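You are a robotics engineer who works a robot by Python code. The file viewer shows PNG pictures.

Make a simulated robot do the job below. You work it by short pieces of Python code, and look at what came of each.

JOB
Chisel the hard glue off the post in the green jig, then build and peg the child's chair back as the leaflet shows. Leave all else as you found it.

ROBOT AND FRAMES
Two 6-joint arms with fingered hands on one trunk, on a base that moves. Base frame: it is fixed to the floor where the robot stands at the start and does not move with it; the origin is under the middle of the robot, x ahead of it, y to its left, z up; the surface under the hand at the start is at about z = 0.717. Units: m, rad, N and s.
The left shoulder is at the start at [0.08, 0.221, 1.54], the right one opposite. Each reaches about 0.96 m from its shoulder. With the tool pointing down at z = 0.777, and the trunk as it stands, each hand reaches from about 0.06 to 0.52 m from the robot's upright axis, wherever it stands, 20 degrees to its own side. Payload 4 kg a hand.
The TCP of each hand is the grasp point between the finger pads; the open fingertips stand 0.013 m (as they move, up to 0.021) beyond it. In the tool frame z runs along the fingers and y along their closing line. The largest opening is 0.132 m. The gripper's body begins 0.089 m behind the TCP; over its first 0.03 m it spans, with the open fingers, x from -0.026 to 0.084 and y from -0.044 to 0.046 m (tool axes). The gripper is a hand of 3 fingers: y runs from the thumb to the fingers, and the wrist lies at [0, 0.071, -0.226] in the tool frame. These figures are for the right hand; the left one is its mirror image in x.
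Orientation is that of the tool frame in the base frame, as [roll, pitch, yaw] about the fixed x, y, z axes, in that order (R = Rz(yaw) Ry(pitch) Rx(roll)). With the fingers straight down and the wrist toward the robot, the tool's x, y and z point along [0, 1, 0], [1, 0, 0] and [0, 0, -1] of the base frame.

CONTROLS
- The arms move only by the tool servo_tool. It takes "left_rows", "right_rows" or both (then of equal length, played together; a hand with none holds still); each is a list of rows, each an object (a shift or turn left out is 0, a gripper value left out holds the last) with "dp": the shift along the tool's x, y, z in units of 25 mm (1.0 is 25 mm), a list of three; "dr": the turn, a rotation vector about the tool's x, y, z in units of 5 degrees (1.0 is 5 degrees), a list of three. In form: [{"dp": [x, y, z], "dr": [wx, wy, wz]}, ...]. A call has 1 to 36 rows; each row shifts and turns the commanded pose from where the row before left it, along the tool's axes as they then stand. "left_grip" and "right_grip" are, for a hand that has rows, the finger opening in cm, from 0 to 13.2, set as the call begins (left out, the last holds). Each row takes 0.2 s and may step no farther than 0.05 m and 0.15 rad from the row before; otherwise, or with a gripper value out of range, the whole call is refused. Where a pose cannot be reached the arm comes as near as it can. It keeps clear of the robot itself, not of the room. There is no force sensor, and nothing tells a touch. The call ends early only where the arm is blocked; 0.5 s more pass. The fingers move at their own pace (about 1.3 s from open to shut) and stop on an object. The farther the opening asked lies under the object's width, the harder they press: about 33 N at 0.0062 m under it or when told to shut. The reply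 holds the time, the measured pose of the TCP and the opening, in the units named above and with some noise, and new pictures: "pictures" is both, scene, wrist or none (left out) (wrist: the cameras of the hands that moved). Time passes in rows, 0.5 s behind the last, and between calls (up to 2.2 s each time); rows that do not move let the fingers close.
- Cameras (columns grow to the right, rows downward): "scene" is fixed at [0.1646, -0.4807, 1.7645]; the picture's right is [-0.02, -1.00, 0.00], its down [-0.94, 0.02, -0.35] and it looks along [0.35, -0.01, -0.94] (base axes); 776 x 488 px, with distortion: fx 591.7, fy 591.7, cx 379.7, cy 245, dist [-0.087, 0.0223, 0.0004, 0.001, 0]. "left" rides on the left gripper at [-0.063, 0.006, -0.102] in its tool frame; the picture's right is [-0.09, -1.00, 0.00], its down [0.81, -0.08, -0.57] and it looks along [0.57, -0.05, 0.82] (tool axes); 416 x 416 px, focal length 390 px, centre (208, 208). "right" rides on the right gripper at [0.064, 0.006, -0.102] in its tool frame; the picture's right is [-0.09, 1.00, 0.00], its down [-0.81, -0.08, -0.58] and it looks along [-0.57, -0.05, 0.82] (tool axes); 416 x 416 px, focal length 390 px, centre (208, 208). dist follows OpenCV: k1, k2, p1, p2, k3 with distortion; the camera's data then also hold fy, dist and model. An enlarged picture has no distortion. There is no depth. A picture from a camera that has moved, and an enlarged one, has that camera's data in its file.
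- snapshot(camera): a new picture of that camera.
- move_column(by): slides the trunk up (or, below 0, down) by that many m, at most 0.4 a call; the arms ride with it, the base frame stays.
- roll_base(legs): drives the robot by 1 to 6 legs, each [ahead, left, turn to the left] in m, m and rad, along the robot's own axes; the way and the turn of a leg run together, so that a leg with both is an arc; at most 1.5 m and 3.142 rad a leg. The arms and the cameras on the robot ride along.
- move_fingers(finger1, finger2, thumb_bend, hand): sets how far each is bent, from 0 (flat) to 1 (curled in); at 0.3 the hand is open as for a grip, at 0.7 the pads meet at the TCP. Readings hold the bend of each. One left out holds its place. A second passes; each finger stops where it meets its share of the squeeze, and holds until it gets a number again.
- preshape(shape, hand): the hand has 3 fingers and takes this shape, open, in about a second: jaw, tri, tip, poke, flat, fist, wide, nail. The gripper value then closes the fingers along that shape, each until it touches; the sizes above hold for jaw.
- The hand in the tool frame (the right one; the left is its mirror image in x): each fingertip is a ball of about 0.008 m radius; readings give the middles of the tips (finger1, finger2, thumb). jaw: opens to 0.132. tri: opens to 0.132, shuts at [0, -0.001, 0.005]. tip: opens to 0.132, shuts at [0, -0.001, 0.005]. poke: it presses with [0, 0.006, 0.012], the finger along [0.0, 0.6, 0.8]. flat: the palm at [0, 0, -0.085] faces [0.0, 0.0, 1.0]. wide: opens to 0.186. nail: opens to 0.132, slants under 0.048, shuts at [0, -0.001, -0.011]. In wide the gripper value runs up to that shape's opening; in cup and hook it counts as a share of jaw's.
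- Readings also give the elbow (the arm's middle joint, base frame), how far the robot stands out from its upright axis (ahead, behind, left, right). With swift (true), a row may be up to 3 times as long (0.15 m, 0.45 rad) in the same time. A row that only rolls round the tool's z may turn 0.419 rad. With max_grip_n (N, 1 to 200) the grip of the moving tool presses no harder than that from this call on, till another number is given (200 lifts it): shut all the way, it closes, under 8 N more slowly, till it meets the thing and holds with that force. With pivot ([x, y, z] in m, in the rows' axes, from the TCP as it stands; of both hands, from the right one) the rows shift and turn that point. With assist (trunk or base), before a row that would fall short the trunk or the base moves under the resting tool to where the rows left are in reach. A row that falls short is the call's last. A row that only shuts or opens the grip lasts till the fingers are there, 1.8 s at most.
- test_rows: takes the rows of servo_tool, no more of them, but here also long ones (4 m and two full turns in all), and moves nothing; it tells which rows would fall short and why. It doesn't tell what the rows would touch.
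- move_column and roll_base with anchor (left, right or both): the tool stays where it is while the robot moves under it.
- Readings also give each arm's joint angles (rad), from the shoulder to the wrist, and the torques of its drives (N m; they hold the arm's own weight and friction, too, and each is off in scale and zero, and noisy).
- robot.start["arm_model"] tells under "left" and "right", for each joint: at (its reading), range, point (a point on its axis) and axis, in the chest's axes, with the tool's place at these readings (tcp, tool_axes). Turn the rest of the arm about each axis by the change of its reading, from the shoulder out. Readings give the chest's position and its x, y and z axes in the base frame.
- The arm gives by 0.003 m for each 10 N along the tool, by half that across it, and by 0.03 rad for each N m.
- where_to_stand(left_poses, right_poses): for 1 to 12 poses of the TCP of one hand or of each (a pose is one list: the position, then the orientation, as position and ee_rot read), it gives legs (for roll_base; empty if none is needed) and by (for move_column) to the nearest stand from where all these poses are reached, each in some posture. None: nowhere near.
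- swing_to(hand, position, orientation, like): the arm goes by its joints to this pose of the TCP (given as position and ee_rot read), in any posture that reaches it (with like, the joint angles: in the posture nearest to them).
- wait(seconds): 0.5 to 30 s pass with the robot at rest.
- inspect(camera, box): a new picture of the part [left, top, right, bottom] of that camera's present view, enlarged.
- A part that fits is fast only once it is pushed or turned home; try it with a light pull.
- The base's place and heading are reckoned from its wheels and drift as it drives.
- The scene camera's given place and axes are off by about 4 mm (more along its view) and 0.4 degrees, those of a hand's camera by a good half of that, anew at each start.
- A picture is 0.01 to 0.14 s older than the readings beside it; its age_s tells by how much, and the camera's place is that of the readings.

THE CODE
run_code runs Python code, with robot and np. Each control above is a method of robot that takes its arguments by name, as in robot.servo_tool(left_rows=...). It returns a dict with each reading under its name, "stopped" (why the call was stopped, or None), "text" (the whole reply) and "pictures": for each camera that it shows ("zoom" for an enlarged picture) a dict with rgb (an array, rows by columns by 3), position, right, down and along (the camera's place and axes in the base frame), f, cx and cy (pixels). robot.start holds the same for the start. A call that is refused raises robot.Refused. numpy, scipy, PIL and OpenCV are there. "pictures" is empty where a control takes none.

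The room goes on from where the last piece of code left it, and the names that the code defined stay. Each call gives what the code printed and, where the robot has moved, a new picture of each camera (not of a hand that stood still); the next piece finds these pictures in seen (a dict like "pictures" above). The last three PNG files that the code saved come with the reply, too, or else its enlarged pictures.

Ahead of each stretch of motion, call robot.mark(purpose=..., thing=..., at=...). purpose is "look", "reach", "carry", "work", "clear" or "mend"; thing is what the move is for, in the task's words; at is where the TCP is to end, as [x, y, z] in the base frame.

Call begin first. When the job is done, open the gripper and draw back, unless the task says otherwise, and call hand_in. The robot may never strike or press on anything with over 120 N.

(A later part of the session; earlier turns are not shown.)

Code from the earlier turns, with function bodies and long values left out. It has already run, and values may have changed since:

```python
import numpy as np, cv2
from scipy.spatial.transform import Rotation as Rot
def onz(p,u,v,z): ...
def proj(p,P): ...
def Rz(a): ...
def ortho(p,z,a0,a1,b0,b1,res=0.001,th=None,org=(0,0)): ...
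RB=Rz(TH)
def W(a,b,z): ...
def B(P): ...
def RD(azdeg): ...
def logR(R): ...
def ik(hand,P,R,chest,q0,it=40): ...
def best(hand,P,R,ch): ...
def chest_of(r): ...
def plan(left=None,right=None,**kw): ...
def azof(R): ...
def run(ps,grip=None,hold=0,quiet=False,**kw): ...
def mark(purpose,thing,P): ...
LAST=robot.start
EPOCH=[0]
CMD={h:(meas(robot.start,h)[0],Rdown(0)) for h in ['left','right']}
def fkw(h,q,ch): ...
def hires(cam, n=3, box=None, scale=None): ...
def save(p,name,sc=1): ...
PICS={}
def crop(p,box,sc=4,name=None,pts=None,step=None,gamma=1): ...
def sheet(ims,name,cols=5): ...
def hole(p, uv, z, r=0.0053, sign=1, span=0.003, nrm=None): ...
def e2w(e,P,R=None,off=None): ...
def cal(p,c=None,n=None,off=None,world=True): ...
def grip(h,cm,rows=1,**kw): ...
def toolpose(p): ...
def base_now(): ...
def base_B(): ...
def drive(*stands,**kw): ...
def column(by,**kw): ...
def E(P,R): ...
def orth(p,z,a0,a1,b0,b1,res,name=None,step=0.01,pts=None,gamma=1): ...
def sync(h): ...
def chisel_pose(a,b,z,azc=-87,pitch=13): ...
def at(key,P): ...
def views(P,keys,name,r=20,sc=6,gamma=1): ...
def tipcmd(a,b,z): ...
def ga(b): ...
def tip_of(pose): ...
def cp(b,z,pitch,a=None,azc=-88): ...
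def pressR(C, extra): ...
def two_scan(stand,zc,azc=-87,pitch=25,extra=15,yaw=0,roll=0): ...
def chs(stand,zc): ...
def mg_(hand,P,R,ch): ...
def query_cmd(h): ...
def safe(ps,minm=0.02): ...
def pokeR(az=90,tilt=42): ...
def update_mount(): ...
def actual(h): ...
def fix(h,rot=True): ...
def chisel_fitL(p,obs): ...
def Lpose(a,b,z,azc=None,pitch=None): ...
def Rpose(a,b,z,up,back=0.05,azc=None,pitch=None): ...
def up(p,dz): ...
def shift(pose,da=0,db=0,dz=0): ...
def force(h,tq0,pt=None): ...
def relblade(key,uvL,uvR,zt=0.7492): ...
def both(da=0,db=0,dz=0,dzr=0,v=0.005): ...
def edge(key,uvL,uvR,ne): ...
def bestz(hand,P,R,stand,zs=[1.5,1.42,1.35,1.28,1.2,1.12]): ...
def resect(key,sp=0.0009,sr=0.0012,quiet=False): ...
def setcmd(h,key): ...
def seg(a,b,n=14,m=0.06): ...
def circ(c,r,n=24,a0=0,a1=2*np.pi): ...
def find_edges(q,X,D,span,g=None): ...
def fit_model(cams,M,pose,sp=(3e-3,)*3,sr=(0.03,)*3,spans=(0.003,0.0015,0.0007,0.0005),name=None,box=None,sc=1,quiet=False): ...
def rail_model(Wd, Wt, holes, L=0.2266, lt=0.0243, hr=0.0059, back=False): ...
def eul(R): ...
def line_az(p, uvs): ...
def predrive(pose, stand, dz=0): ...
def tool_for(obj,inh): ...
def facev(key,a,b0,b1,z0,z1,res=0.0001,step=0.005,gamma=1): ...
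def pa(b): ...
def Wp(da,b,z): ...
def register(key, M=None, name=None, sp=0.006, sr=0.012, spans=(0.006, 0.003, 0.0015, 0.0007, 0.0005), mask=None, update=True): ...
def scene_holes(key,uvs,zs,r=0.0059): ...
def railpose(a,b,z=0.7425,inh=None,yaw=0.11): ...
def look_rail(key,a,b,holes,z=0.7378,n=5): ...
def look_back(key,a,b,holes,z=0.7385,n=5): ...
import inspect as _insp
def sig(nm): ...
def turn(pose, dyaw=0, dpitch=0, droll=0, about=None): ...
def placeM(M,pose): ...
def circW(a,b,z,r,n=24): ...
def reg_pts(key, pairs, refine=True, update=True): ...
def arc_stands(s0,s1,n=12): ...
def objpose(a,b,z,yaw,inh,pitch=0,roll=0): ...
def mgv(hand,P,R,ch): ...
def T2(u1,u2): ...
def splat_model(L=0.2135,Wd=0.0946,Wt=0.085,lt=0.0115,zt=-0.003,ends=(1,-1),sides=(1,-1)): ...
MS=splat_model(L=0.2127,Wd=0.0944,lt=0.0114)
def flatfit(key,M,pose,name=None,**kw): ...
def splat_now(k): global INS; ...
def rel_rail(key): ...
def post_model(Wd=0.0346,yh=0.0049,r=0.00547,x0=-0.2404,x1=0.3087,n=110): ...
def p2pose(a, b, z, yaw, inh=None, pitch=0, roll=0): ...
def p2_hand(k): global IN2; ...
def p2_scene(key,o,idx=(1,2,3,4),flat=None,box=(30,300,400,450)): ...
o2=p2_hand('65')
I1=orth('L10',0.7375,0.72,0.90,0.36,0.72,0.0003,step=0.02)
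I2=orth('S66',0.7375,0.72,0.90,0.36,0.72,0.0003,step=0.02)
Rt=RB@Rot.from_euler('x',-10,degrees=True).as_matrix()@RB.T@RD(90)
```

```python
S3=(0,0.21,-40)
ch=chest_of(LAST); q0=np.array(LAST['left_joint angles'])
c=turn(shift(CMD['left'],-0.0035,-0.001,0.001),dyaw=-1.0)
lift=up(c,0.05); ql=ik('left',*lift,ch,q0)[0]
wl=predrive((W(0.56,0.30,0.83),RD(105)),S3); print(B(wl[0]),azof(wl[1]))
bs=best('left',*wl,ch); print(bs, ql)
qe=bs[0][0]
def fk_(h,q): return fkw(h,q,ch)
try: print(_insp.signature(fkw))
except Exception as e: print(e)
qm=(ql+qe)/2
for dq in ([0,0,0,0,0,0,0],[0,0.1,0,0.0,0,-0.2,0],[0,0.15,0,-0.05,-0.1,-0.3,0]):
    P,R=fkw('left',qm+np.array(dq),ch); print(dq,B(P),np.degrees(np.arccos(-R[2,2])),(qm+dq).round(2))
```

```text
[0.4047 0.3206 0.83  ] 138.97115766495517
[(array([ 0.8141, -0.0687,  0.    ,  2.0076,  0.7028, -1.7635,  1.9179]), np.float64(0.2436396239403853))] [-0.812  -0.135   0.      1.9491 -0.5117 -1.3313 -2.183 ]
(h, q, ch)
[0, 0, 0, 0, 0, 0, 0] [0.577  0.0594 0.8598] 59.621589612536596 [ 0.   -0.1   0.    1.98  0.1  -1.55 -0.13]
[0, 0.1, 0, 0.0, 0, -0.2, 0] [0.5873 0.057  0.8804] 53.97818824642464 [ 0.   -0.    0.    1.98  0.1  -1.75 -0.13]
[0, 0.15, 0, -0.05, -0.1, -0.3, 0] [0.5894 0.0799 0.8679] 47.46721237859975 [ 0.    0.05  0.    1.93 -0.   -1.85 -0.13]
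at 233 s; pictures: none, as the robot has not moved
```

```python
from scipy.interpolate import PchipInterpolator as PCH
sh=ch[0]+ch[1]@np.array([0.0755,0.223,0])
def leanpose(Pw,az,tilt):
    P,R=E(Pw,RD(az)); d=P-sh; d[2]=0; d/=np.linalg.norm(d); ax=np.cross(d,[0,0,1])
    return P,Rot.from_rotvec(ax*np.radians(tilt)).as_matrix()@R
wl=predrive((W(0.64,0.33,0.82),RD(112)),S3); Pw,Rw=e2w(EPOCH[0],*wl); pe=B(Pw); aze=azof(Rw); print(pe,aze)
p0=B(e2w(EPOCH[0],*lift)[0]); az0=azof(e2w(EPOCH[0],*lift)[1]); print(p0,az0)
if az0>0: az0-=360
fp=PCH([0,0.2,0.55,1],np.array([p0,[0.42,-0.09,0.812],[0.53,0.12,0.82],pe]))
q=ql.copy()
for s in np.linspace(0,1,15):
    az=az0+(aze-az0)*s
    for tl in range(0,50,2):
        qq,e,mg=ik('left',*leanpose(W(*fp(s)),az,tl),ch,q)
        if e<1e-4 and mg.min()>0.1: break
    q=qq; print('%.2f'%s,fp(s).round(3),round(az),tl,q.round(2))
```

```text
[0.4625 0.3847 0.82  ] 145.93
[ 0.3693 -0.1415  0.789 ] -179.2151231661846
0.00 [ 0.369 -0.141  0.789] -179 0 [-0.84 -0.09  0.    1.91 -0.56 -1.4  -2.2 ]
0.07 [ 0.386 -0.128  0.799] -156 0 [-0.82 -0.02  0.    1.87 -0.68 -1.64 -1.92]
0.14 [ 0.405 -0.109  0.808] -133 0 [-0.75  0.05  0.    1.81 -0.73 -1.86 -1.68]
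0.21 [ 0.424 -0.085  0.813] -110 14 [-0.68 -0.03  0.    1.91 -0.71 -1.9  -1.27]
0.29 [ 0.45  -0.051  0.815] -86 26 [-0.56 -0.1   0.    1.97 -0.61 -1.89 -0.89]
0.36 [ 0.48  -0.008  0.817] -63 34 [-0.4  -0.13  0.    2.   -0.47 -1.87 -0.6 ]
0.43 [0.507 0.04  0.819] -40 38 [-0.22 -0.11  0.    1.99 -0.31 -1.88 -0.36]
0.50 [0.526 0.089 0.82 ] -17 40 [-0.05 -0.1   0.    1.98 -0.12 -1.88 -0.14]
0.57 [0.53  0.133 0.82 ] 7 40 [ 0.12 -0.09  0.    1.98  0.08 -1.89  0.1 ]
0.64 [0.529 0.175 0.82 ] 30 38 [ 0.28 -0.08  0.    1.96  0.29 -1.89  0.34]
0.71 [0.525 0.217 0.82 ] 53 34 [ 0.43 -0.05  0.    1.93  0.47 -1.87  0.61]
0.79 [0.518 0.259 0.82 ] 76 24 [ 0.55  0.02  0.    1.86  0.62 -1.9   0.96]
0.86 [0.506 0.301 0.82 ] 99 12 [ 0.66  0.1   0.    1.78  0.71 -1.89  1.34]
0.93 [0.488 0.343 0.82 ] 123 0 [ 0.75  0.17  0.    1.69  0.73 -1.85  1.71]
1.00 [0.463 0.385 0.82 ] 146 0 [ 0.86  0.12  0.    1.76  0.68 -1.67  1.94]
at 233 s; pictures: none, as the robot has not moved
```

```python
N=30; wts=np.ones(N); wts[:3]=[0.3,0.6,0.85]; wts[-3:]=[0.8,0.55,0.25]; ss=np.cumsum(wts)/wts.sum()
ft=PCH([0,0.08,0.2,0.35,0.53,0.7,0.86,1],[0,2,16,36,43,37,16,0])
path=[c,c,up(c,0.008),up(c,0.022),up(c,0.037),lift]+[leanpose(W(*fp(s)),az0+(aze-az0)*s,float(ft(s))) for s in ss]
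ps={'left':path}; safe(ps)
steps=[np.linalg.norm(logR(a[1].T@b[1])) for a,b in zip(path,path[1:])]; print(len(path),np.max(steps).round(3))
mark('clear','second post',path[-1][0])
run(ps,grip={'left':4.9},swift=True)
PICS['S67']=hires('scene',4,box=(30,170,420,450)); save(PICS['S67'],'b.png')
org,yw=p2_scene('S67',o2,idx=(0,1,2,3,4),flat=0.7493)
```

```text
left rows 36 err 0.0000 margin (0.15, 4, 28) dq 0.19 elbow z 0.97 q [ 0.86  0.12  1.76  0.68 -1.67  1.94]
36 0.227
left B [0.4555 0.3937 0.8205] az 146.2 err mm [1.2 3.5 0.5] deg [-0.02 -0.23  0.2 ] w 0.0494 q [ 0.87  0.12  1.77  0.69 -1.68  1.93]
t 241.3 stopped None chest z 1.3427 base [-0.0247, -0.0629, -0.342]
0 [ 0.375  -0.0978  0.7493] r 5.45 pred [ 0.3756 -0.0987  0.7493]
1 [ 0.3752 -0.199   0.7493] r 5.41 pred [ 0.3757 -0.2     0.7493]
2 [ 0.3753 -0.2259  0.7493] r 5.41 pred [ 0.3757 -0.2269  0.7493]
3 [ 0.3755 -0.3471  0.7493] r 5.41 pred [ 0.3757 -0.3481  0.7493]
4 [0.3695 0.1542 0.7383] r 5.96 pred [0.3707 0.1533 0.7383]
origin [ 0.3701 -0.0977] yaw -89.86 res [[-0.1, 0.0], [0.0, -0.1], [0.0, -0.0], [0.1, -0.0], [0.1, 0.1]]
at 241 s; pictures: scene, left
```

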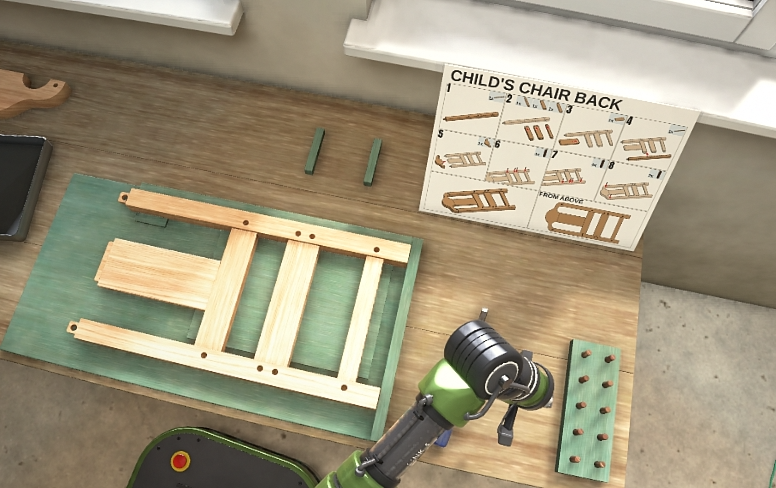

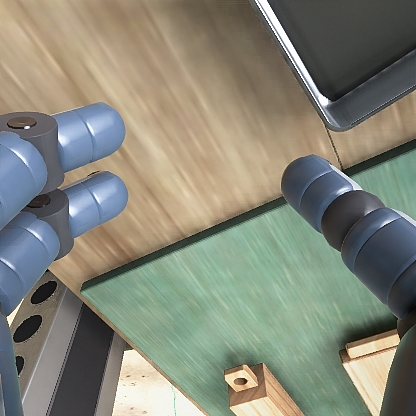

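```python
MSb=MS[MS[:,0]>-0.09]
osp=flatfit('S67',MSb,(W(0.5012,0.0325,0.7403),RB@Rz(np.radians(90.1))),name='a.png'); print(B(osp[0]),eul(osp[1]),'tip',B(osp[0]+osp[1]@np.array([0.1177,0,0])))
mark('reach','crest',W(0.812,0.5365,0.727))
drive(S3); sync('left'); sync('right')
PICS['L68']=hires('left',2); save(PICS['L68'],'c.png'); print(base_B())
```

```text
fit: med [0.095] mm, good [69], moved [ 1.29 -0.13  0.  ] [-0.   -0.   -0.04]
[0.5013 0.0338 0.7403] [90.06 -0.   -0.  ] tip [0.5012 0.1515 0.7403]
legs [[-0.111, 0.264, -0.592]] base (np.float64(-0.0001), np.float64(0.202), -40.33)
left B [0.6359 0.3301 0.8215] az 111.8 err mm [3.7 6.2 1.5] deg [ 0.06 -0.22  0.09] w 0.0494 q [ 0.87  0.12  1.77  0.69 -1.68  1.93]
right B [ 0.0359 -0.457   0.8144] az 53.9 err mm [ 1.   3.7 -5.6] deg [-0.07 -0.16  0.14] w 0.052 q [ 0.46  0.12  1.75 -0.59 -1.48 -2.17]
t 243.4 stopped None chest z 1.3429 base [0.0406, 0.2033, -0.94]
(np.float64(-0.0001), np.float64(0.202), -40.33)
at 243 s; pictures: scene, right, left, a.png, c.png
```

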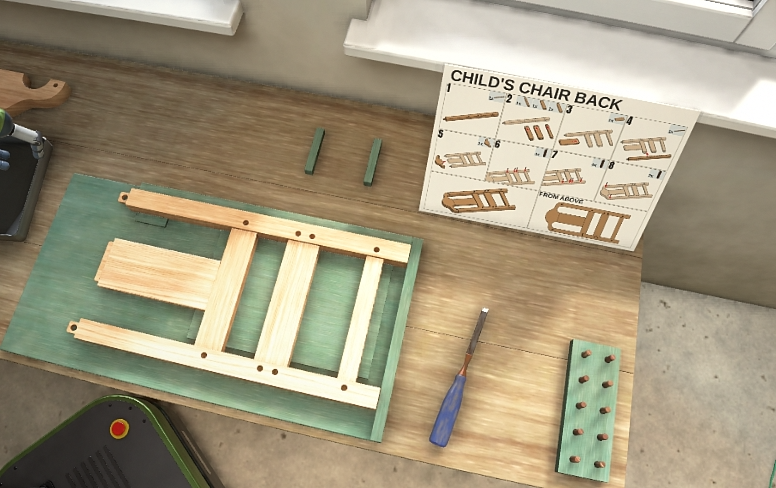

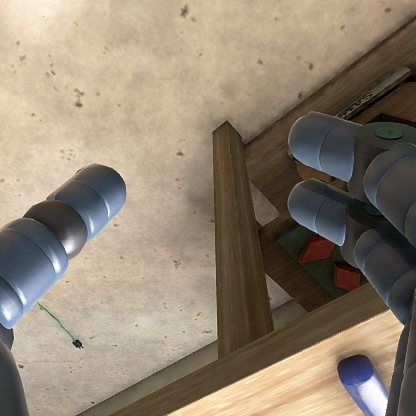

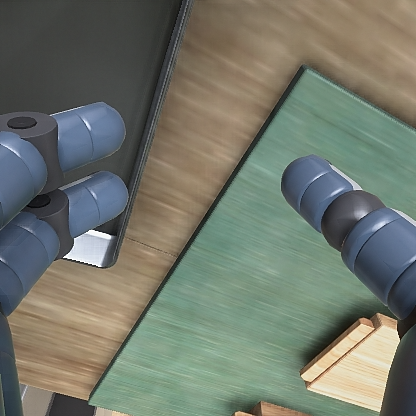

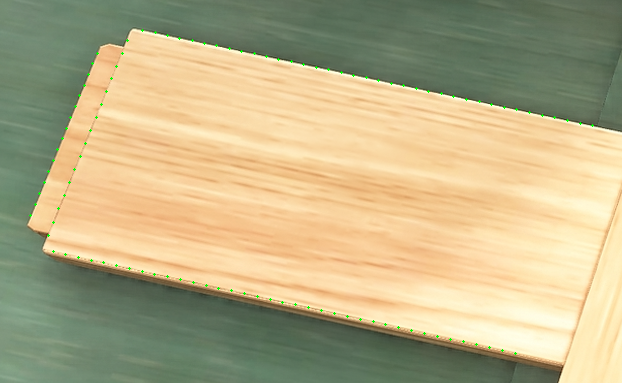

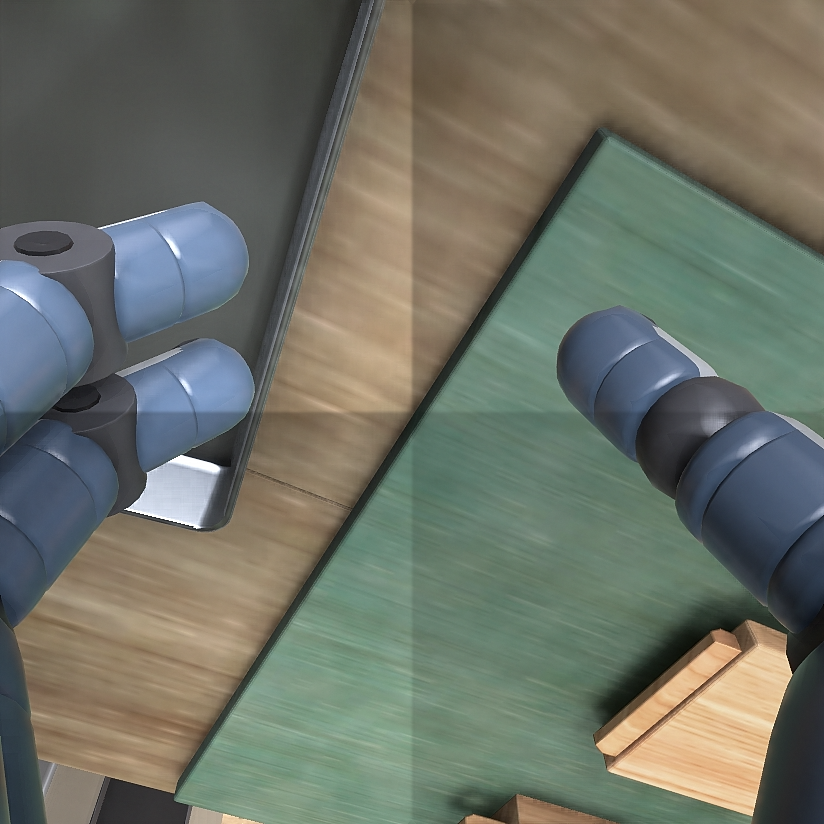

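```python
PICS['S68']=hires('scene',6,box=(50,150,110,200)); crop(PICS['S68'],(0,0,360,300),sc=2).save('a.png')
q=cal('L68'); print([B(onz(q,*uv,z)).round(4) for uv,z in [((606,137),0.718),((176,800),0.718),((609,770),0.7403),((741,652),0.7403)]])
print(B(onz(cal(dict(robot.start['pictures']['scene'],cam='scene')),75,174,0.718)))
# crest outline from the rectified earlier picture (b axis to the right = decreasing)
im=ortho(cal('L10'),0.7375,0.72,0.90,0.36,0.72,0.0003)
pix=np.array([(118,108),(237,111),(243,142),(260,178),(285,203),(315,218),(345,222),(380,216),(410,200),(435,172),(451,140),(456,116),(774,122),(780,160),(797,190),(822,215),(852,230),(885,234),(920,228),(950,211),(975,184),(989,155),(994,127),(1113,129),(1113,180),(1106,215),(1090,248),(1065,276),(1030,295),(980,308),(930,315),(890,322),(860,337),(832,364),(800,397),(760,430),(715,452),(665,464),(612,468),(560,464),(510,452),(465,428),(425,393),(395,355),(365,326),(335,311),(290,301),(240,293),(200,281),(168,262),(140,230),(122,195),(115,160)],float)
ab=np.c_[0.90-pix[:,1]*0.0003,0.72-pix[:,0]*0.0003]
c1,c2=np.array([0.8492,0.4045]),np.array([0.8548,0.6673]); cm=(c1+c2)/2; u=(c2-c1)/np.linalg.norm(c2-c1); v=np.array([-u[1],u[0]])
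loc=np.c_[(ab-cm)@u,(ab-cm)@v]; print(loc.round(4).tolist(), np.linalg.norm(c2-c1))
```

```text
[array([0.6727, 0.2792, 0.718 ]), array([0.3073, 0.2809, 0.718 ]), array([0.4574, 0.1301, 0.7403]), array([0.5447, 0.1328, 0.7403])]
[0.6666 0.2873 0.718 ]
[[0.149, -0.0124], [0.1133, -0.0123], [0.1113, -0.003], [0.106, 0.0077], [0.0983, 0.015], [0.0892, 0.0193], [0.0802, 0.0203], [0.0697, 0.0183], [0.0608, 0.0133], [0.0535, 0.0047], [0.0489, -0.005], [0.0476, -0.0122], [-0.0478, -0.0124], [-0.0499, -0.0011], [-0.0552, 0.0078], [-0.0628, 0.0152], [-0.0719, 0.0195], [-0.0819, 0.0205], [-0.0923, 0.0184], [-0.1012, 0.0131], [-0.1085, 0.0049], [-0.1125, -0.0039], [-0.1139, -0.0123], [-0.1496, -0.0125], [-0.1499, 0.0028], [-0.148, 0.0133], [-0.1434, 0.0233], [-0.1361, 0.0319], [-0.1257, 0.0378], [-0.1108, 0.042], [-0.0959, 0.0445], [-0.0839, 0.0468], [-0.075, 0.0515], [-0.0668, 0.0598], [-0.0574, 0.0699], [-0.0456, 0.08], [-0.0323, 0.0869], [-0.0173, 0.0909], [-0.0015, 0.0924], [0.0142, 0.0915], [0.0292, 0.0882], [0.0429, 0.0813], [0.0551, 0.0711], [0.0643, 0.0599], [0.0735, 0.0514], [0.0826, 0.0471], [0.0962, 0.0444], [0.1112, 0.0423], [0.1233, 0.0389], [0.133, 0.0334], [0.1416, 0.024], [0.1472, 0.0136], [0.1496, 0.0032]] 0.2628596583730565
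at 243 s; pictures: a.png
```

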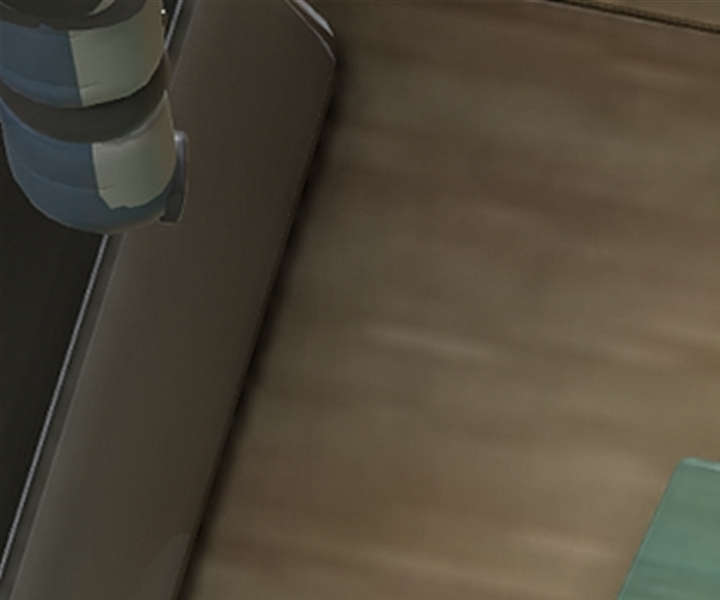

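```python
jc=B(onz(cal('S68'),342,229.5,0.718)); print(jc)
reg_pts('L68',[((604,133),tuple(jc),0),((609,770),(0.5012-0.0472,0.1401,0.7403),0),((745,652),(0.5484,0.1402,0.7403),0)],refine=False)
from scipy.interpolate import splprep,splev
bk=loc[24:]; bk=np.vstack([bk,bk*[-1,1]]); ang=np.arctan2(bk[:,0],bk[:,1]+0.06); bk=bk[np.argsort(ang)]
tck,_=splprep(bk.T,s=len(bk)*(0.00025)**2); tt=np.linspace(0.02,0.98,110); xy=np.array(splev(tt,tck)).T; dxy=np.array(splev(tt,tck,der=1)).T; dxy/=np.linalg.norm(dxy,axis=1)[:,None]
MCb=np.c_[xy,np.zeros(len(xy)),dxy,np.zeros(len(xy))]
MCf=np.vstack([seg((-0.0477,-0.0124,0),(0.0477,-0.0124,0),n=24)]+[seg((s*0.1137,-0.0124,0),(s*0.1495,-0.0124,0),n=10) for s in (1,-1)]+[circ((s*0.0807,-0.0124,0),0.0329,n=22,a0=0.1,a1=np.pi-0.1) for s in (1,-1)]+[circ((s*0.1314,0,0),0.00547,n=18) for s in (1,-1)])
MC=np.vstack([MCb,MCf])
cr0=(W(*cm,0.7372),RB@Rz(np.arctan2(u[1],u[0])))
o=fit_model(cal('L10'),MC,cr0,name='a.png'); print(B(o[0]),eul(o[1]))
setcmd('left','L68')
gp=cr0[0]+cr0[1]@np.array([0,0.040,0]); print(B(gp))
g=E(np.r_[gp[:2],0.7265],RD(178.8)); hov=up(g,0.04)
ps=plan(left=[E(W(0.76,0.48,0.81),RD(158)),hov],v=0.035,w=0.11,blend=0.06); safe(ps)
run(ps,grip={'left':12.0})
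PICS['L69']=hires('left',2); tp=toolpose('L69'); print(B(tp[0]),azof(tp[1]))
oc=fit_model(cal('L69'),MC,cr0,spans=(0.004,0.002,0.001,0.0005),name='b.png'); print(B(oc[0]),eul(oc[1]),'tcp in crest',oc[1].T@(tp[0]-oc[0]),LAST['left_fingertips'])
```

```text
[0.6683 0.2903 0.718 ]
shift [-1.8  9.6  0. ] yaw 0.74 res [[2.1, 0.6], [1.8, -2.2], [-3.9, 1.7]]
epoch 8 [ 5.2 -4.1] 0.7
fit: med [0.122] mm, good [166], moved [-0.03  0.58  0.88] [ 0.01  0.54 -0.66]
[0.8514 0.5359 0.7381] [88.12  0.54  0.  ]
[0.812  0.5368 0.7372]
left rows 13 err 0.0000 margin (0.36, 4, 0) dq 0.12 elbow z 0.98 q [ 1.06  0.6   0.89  0.33 -0.86  2.62]
left B [0.8107 0.532  0.7651] az 178.3 err mm [ 0.8  2.4 -1.4] deg [-0.35 -0.19  0.16] w 0.118 q [ 1.07  0.6   0.9   0.34 -0.87  2.61]
t 247.4 stopped None chest z 1.3444 base [0.0406, 0.2036, -0.94]
[0.8134 0.5401 0.767 ] 178.92087847095542
fit: med [0.071] mm, good [107], moved [-1.14 -0.73  1.41] [ 0.45 -0.08 -0.01]
[0.8527 0.5347 0.7386] [88.77 -0.08  0.45] tcp in crest [0.0045 0.0396 0.0281] [[-0.0125, 0.0676, 0.0051], [0.0121, 0.068, 0.0045], [0.0002, -0.0697, 0.0034]]
at 247 s; pictures: scene, left, a.png, b.png
```

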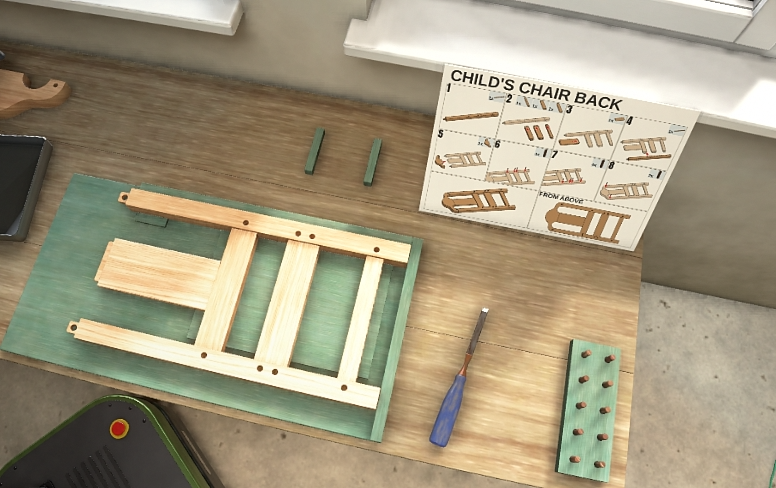

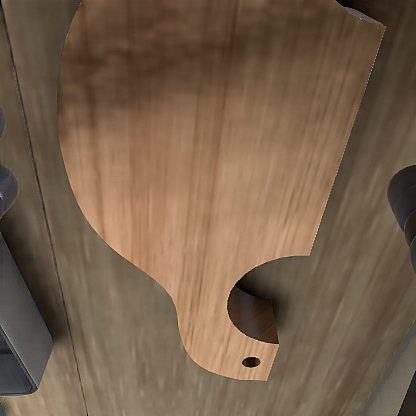

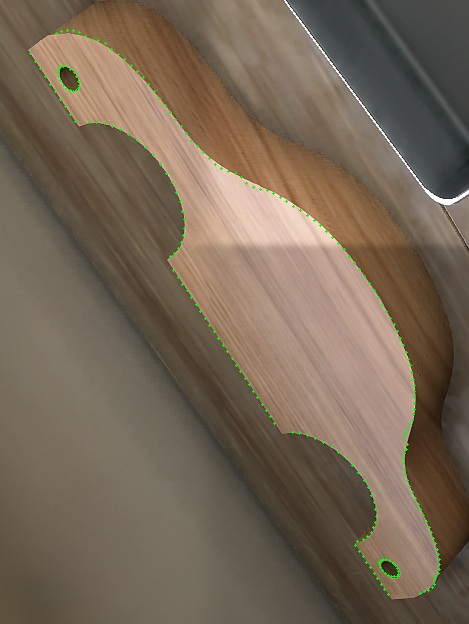

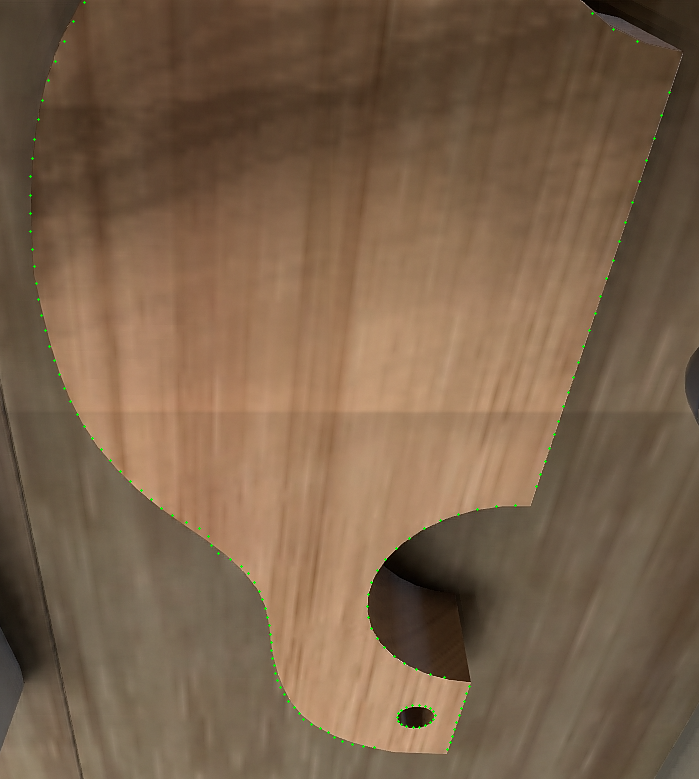

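```python
q=cal('L69'); print('tray',[B(onz(q,*uv,0.737)).round(3) for uv in [(2,520),(60,770),(75,790)]])
t=turn(shift(CMD['left'],-0.001,-0.0045,-0.0398),dyaw=-0.15)
ps=plan(left=[t],v=0.015); safe(ps); run(ps)
PICS['L70']=hires('left',2); tp=toolpose('L70')
oc=fit_model(cal('L70'),MC,oc); d=oc[1].T@(tp[0]-oc[0]); print(B(oc[0]),eul(oc[1]),'tcp in crest',d)
if abs(d[0])<0.003 and abs(d[1]-0.04)<0.004 and -0.0145<d[2]<-0.009:
    grip('left',0)
    PICS['L71']=hires('left',2); tp=toolpose('L71')
    oc=fit_model(cal('L71'),MC,oc,name='a.png'); print(B(oc[0]),eul(oc[1]),'tcp in crest',oc[1].T@(tp[0]-oc[0]),LAST['left_fingertips'])
    INC=(tp[1].T@(oc[0]-tp[0]),tp[1].T@oc[1])
```

```text
tray [array([0.724, 0.471, 0.737]), array([0.718, 0.363, 0.737]), array([0.72 , 0.352, 0.737])]
left rows 5 err 0.0000 margin (0.38, 5, 0) dq 0.05 elbow z 1.05 q [ 1.05  0.62  0.74  0.37 -0.73  2.56]
left B [0.8103 0.5281 0.7258] az 178.3 err mm [ 1.4  3.  -0.9] deg [-0.35 -0.19  0.31] w 0.118 q [ 1.06  0.64  0.71  0.39 -0.72  2.54]
t 248.8 stopped None chest z 1.3444 base [0.0406, 0.2036, -0.94]
fit: med [0.067] mm, good [74], moved [-0.79 -0.03 -0.85] [-0.06  0.07 -0.06]
[0.8527 0.534  0.7378] [88.71 -0.01  0.39] tcp in crest [ 0.0005  0.0395 -0.0118]
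left B [0.8103 0.5281 0.7254] az 178.3 err mm [ 1.4  3.  -1.3] deg [-0.34  0.05  0.31] w 0.0946 q [ 1.06  0.64  0.7   0.39 -0.73  2.54]
t 250.7 stopped None chest z 1.3443 base [0.0406, 0.2036, -0.94]
fit: med [0.067] mm, good [71], moved [-0.12  0.36  0.25] [-0.37 -0.1   0.1 ]
[0.8524 0.5338 0.738 ] [88.81 -0.11  0.01] tcp in crest [ 0.0004  0.0386 -0.0126] [[-0.0122, 0.0575, 0.0057], [0.0119, 0.057, 0.005], [-0.0007, -0.0568, 0.0029]]
at 251 s; pictures: scene, left, a.png
```

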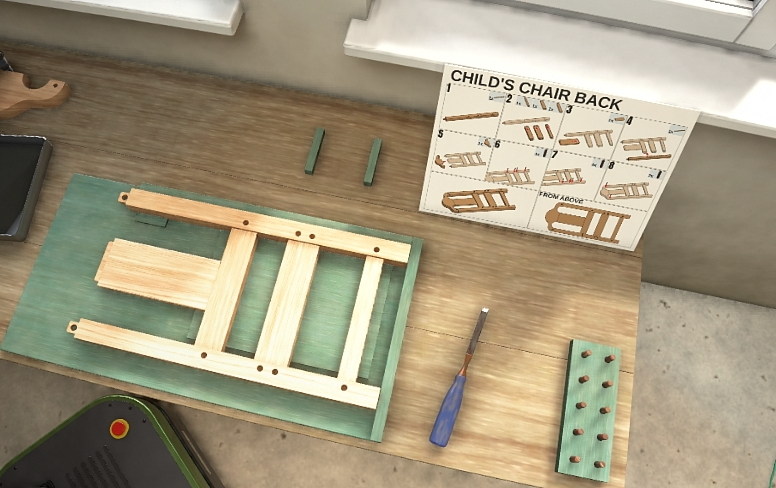

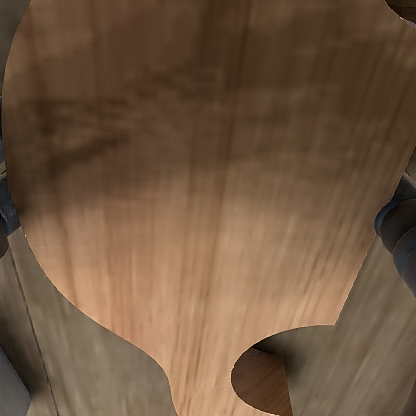

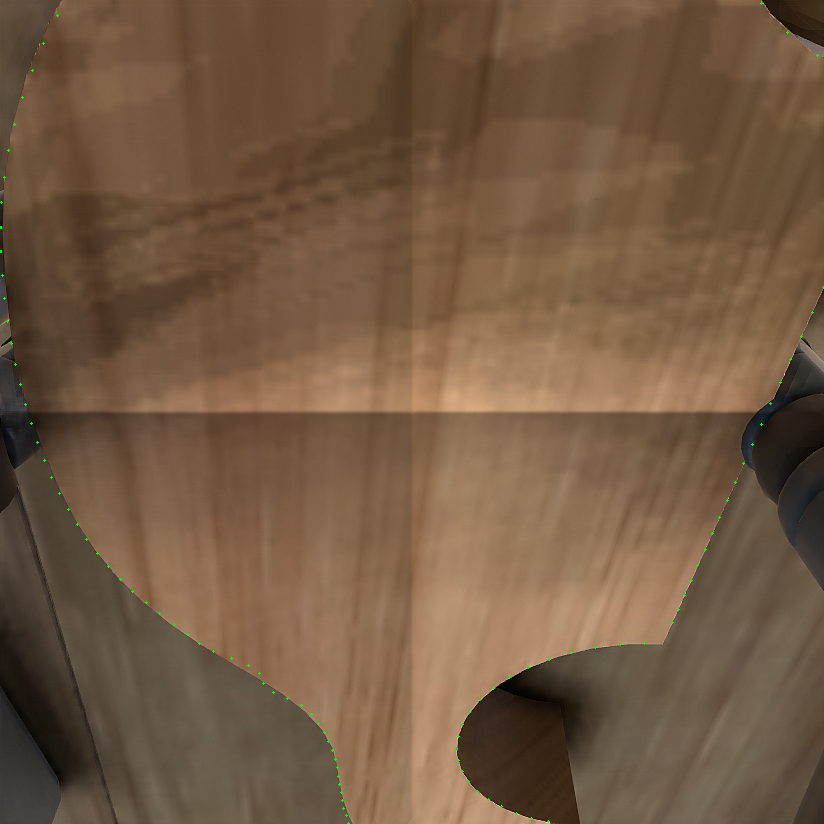

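```python
setcmd('left','L71')
def cpose(a,b,z,yaw,inh=None):
    # a,b: the crest's grip point; z: top face
    inh=inh or INC; R=RB@Rz(np.radians(yaw)); return E(*tool_for((W(a,b,z)-R@np.array([0,0.04,0]),R),inh))
gp=B(oc[0]+oc[1]@np.array([0,0.04,0]))
wps=[cpose(gp[0],gp[1],0.775,88.8),cpose(0.775,0.51,0.808,80),cpose(0.64,0.37,0.812,38),cpose(0.515,0.25,0.80,4),cpose(0.501,0.235,0.768,0.1)]
mark('carry','crest',W(0.501,0.2334,0.737))
ps=plan(left=wps,v=0.03,w=0.1,blend=0.035); safe(ps); run(ps)
def c_hand(k):
    global INC
    PICS['L'+k]=hires('left',2); tp=toolpose('L'+k)
    o=fit_model(cal('L'+k),MC,(tp[0]+tp[1]@INC[0],tp[1]@INC[1]),spans=(0.004,0.002,0.001,0.0005),name='a.png'); print('hand',B(o[0]),eul(o[1]),'tcp in crest',o[1].T@(tp[0]-o[0]))
    INC=(tp[1].T@(o[0]-tp[0]),tp[1].T@o[1]); return o
oc=c_hand('72')
PICS['S72']=hires('scene',4,box=(0,150,160,360)); save(PICS['S72'],'b.png')
```

```text
left rows 20 err 0.0000 margin (0.33, 4, 17) dq 0.18 elbow z 0.97 q [ 0.6  -0.21  1.93  0.69 -1.63  1.74]
left B [0.4916 0.2307 0.7557] az 89.4 err mm [-4.1  0.4  0.3] deg [ 0.5   0.02 -0.1 ] w 0.0941 q [ 0.61 -0.22  1.94  0.69 -1.64  1.73]
t 255.9 stopped None chest z 1.3431 base [0.0406, 0.2036, -0.94]
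fit: med [0.071] mm, good [72], moved [0.15 0.23 0.22] [-0.47 -0.26  0.06]
hand [0.4973 0.194  0.7667] [-0.03 -0.37  0.08] tcp in crest [ 0.0003  0.0385 -0.0125]
at 256 s; pictures: scene, left, a.png, b.png
```

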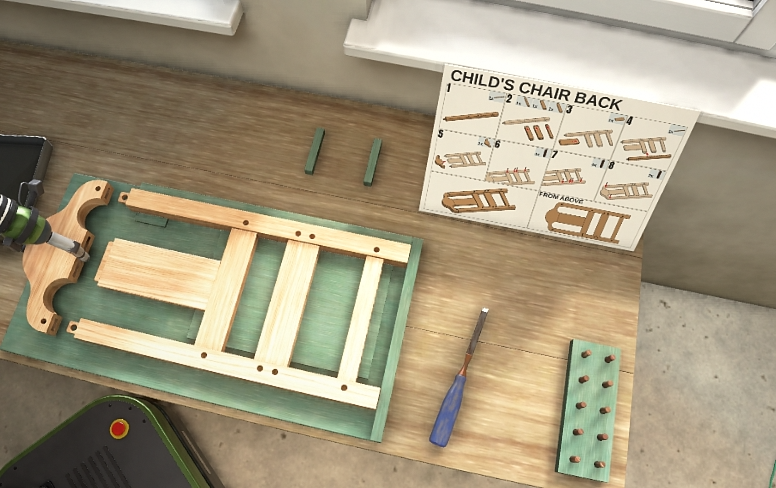

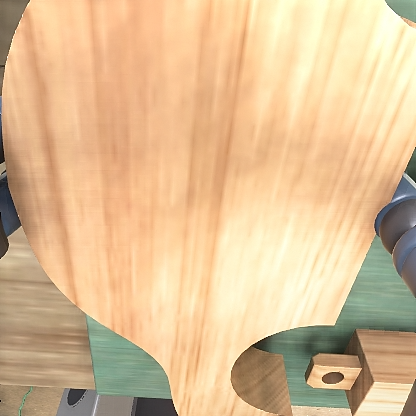

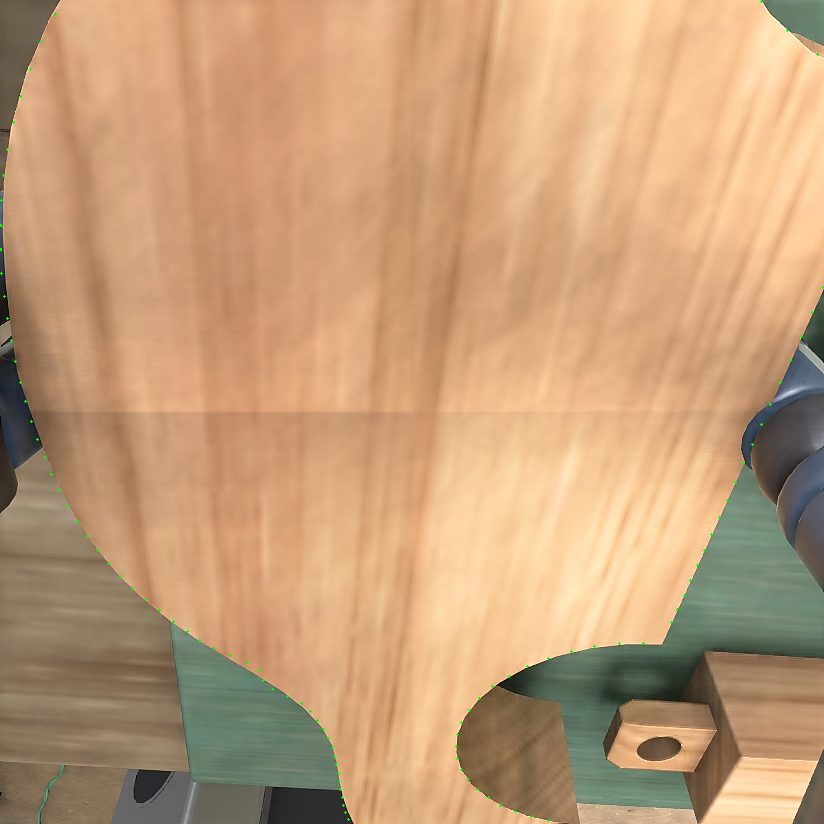

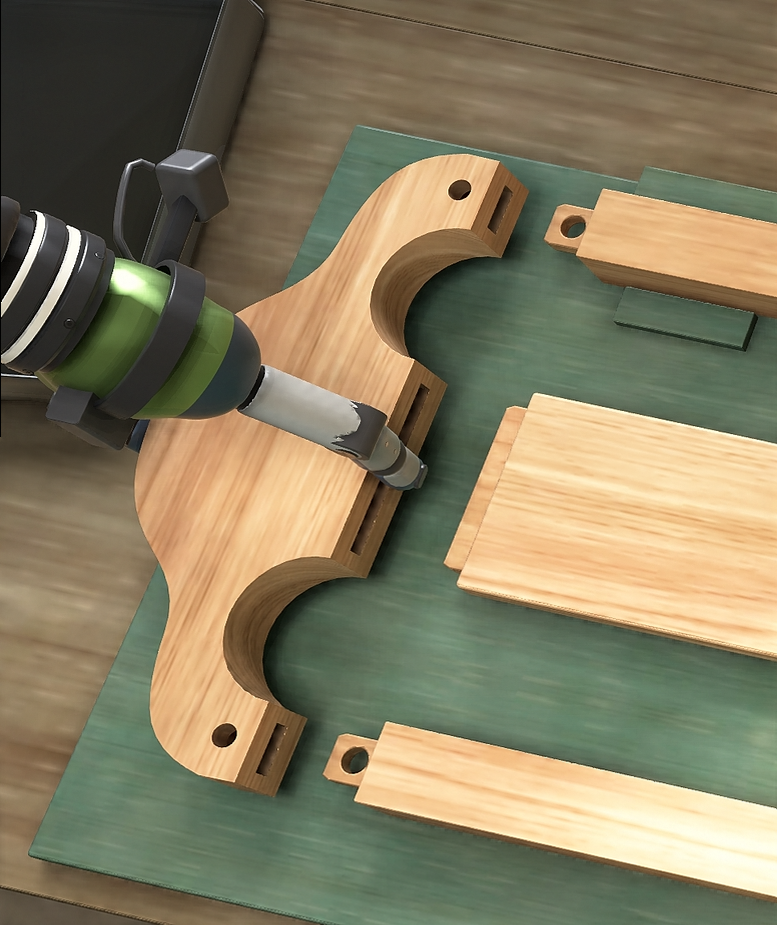

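```python
def c_scene(key,o,flat=None):
    if key not in PICS: PICS[key]=hires('scene',4,box=(0,150,160,360))
    X=np.array([o[0]+o[1]@np.array([s*0.1314,0,0]) for s in (1,-1)])
    if flat: X[:,2]=flat
    q=cal(key); H=[]
    for x in X:
        c,rr,e,_=hole(q,proj(q,x[None])[0],x[2],r=0.00547); c,rr,e,_=hole(q,c,x[2],r=0.00547); H.append(B(onz(q,*c,x[2]))); print(H[-1],'r %.2f'%(rr*1000),'pred',B(x))
    H=np.array(H); d=H[0]-H[1]; yaw=np.degrees(np.arctan2(d[1],d[0])); print('origin',H.mean(0),'yaw %.2f'%yaw,'dist %.4f'%np.linalg.norm(d)); return H.mean(0),yaw
org,yw=c_scene('S72',oc)
tq0=np.array(LAST['left_joint torques'])
t=turn(shift(CMD['left'],0.5009-org[0]-0.0008,0.1944-org[1],0.7478-oc[0][2]),dyaw=0.11-yw,dpitch=0.3)
ps=plan(left=[t],v=0.008); safe(ps); run(ps); print(force('left',tq0))
oc=c_hand('73'); org,yw=c_scene('S73',oc,flat=0.7493); save(PICS['S73'],'b.png')
```

```text
[0.6284 0.1963 0.7676] r 5.25 pred [0.6287 0.194  0.7676]
[0.3649 0.1972 0.7659] r 5.24 pred [0.3659 0.1941 0.7659]
origin [0.4967 0.1968 0.7667] yaw -0.19 dist 0.2635
left rows 4 err 0.0000 margin (0.38, 4, 0) dq 0.03 elbow z 0.97 q [ 0.6  -0.19  1.86  0.69 -1.59  1.72]
left B [0.4944 0.2283 0.7365] az 89.4 err mm [-4.7  0.4 -0. ] deg [ 0.68  0.12 -0.46] w 0.094 q [ 0.6  -0.21  1.88  0.69 -1.6   1.71]
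t 257.0 stopped None chest z 1.3432 base [0.0406, 0.2036, -0.94]
(array([-0.2,  1.4,  2.7]), array([-1.13,  0.14, -0.76, -0.15,  0.08,  0.05]))
fit: med [0.082] mm, good [70], moved [-0.01  0.14  0.19] [-0.07 -0.24  0.07]
hand [0.4996 0.1925 0.7489] [ 0.11 -0.14 -0.05] tcp in crest [ 0.0003  0.0384 -0.0126]
[0.6313 0.195  0.7493] r 5.23 pred [0.631  0.1928 0.7493]
[0.3677 0.1952 0.7493] r 5.23 pred [0.3682 0.1923 0.7493]
origin [0.4995 0.1951 0.7493] yaw -0.04 dist 0.2636
at 257 s; pictures: scene, left, a.png, b.png
```

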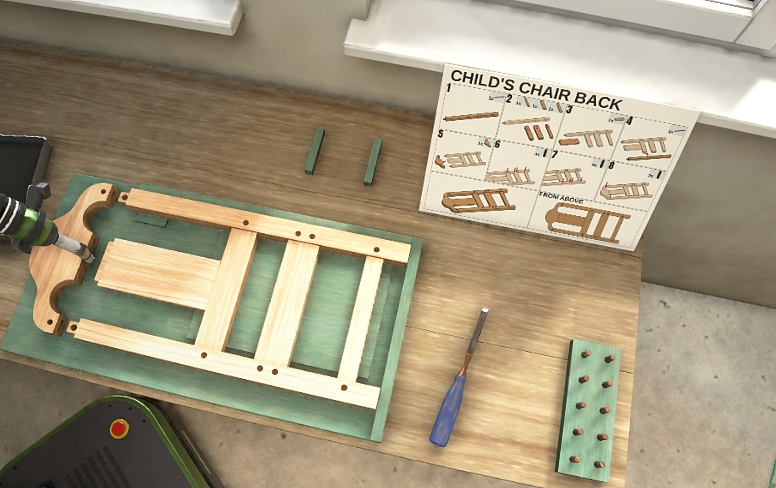

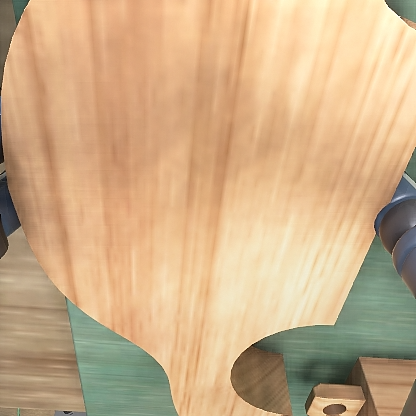

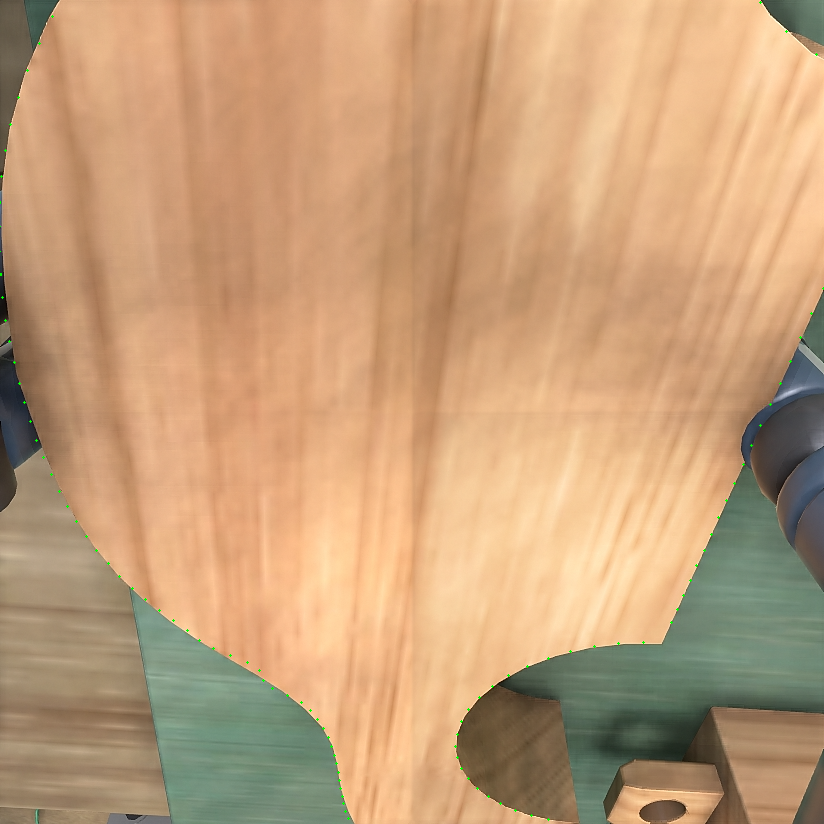

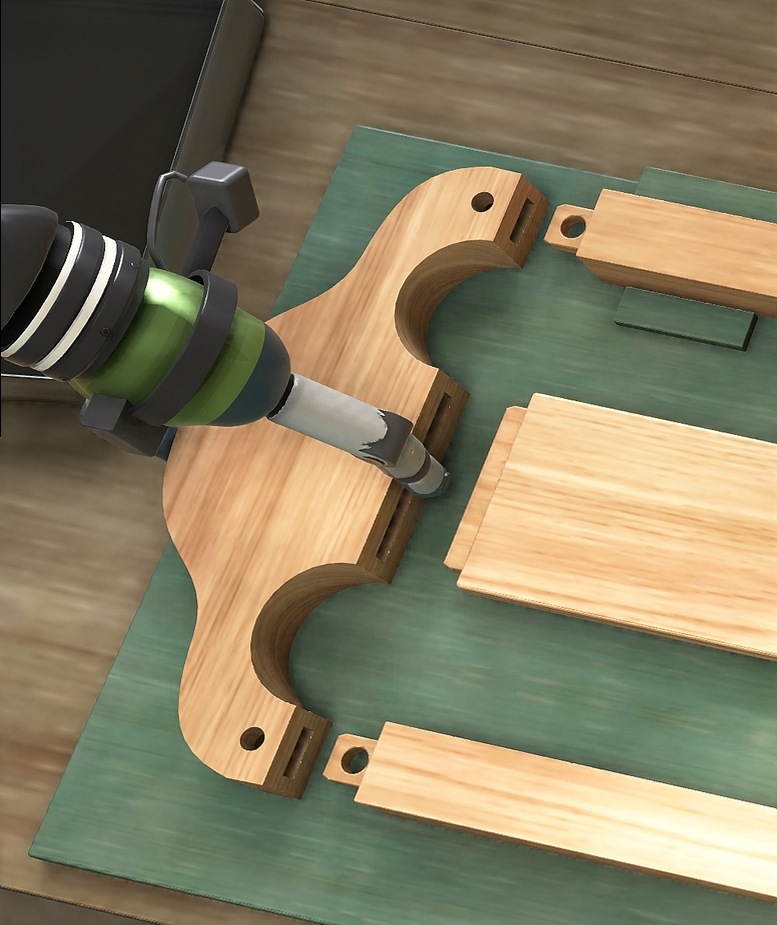

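```python
t=turn(shift(CMD['left'],0.0015,-0.004,-0.0005),dyaw=0.2)
mark('work','crest',t[0])
ps=plan(left=[t],v=0.003); safe(ps); run(ps); print(force('left',tq0))
oc=c_hand('74'); org,yw=c_scene('S74',oc,flat=0.7493); save(PICS['S74'],'b.png')
```

```text
left rows 2 err 0.0000 margin (0.42, 4, 0) dq 0.02 elbow z 0.97 q [ 0.59 -0.19  1.85  0.69 -1.58  1.73]
left B [0.4948 0.2256 0.7381] az 90.0 err mm [-5.8  1.8  2.1] deg [ 0.56  0.01 -0.03] w 0.0937 q [ 0.6  -0.21  1.87  0.69 -1.59  1.72]
t 257.7 stopped None chest z 1.3432 base [0.0406, 0.2036, -0.94]
(array([-1.1,  2.9,  4.3]), array([-1.29, -0.13, -1.09,  0.15,  0.26, -0.09]))
fit: med [0.07] mm, good [70], moved [0.03 0.34 0.22] [0.04 0.05 0.07]
hand [0.5016 0.1915 0.7498] [ 0.65 -0.16  0.04] tcp in crest [ 0.0003  0.038  -0.0129]
[0.6338 0.1941 0.7493] r 5.24 pred [0.633  0.193  0.7493]
[0.3702 0.1916 0.7493] r 5.26 pred [0.3702 0.19   0.7493]
origin [0.502  0.1929 0.7493] yaw 0.54 dist 0.2636
at 258 s; pictures: scene, a.png, b.png
```

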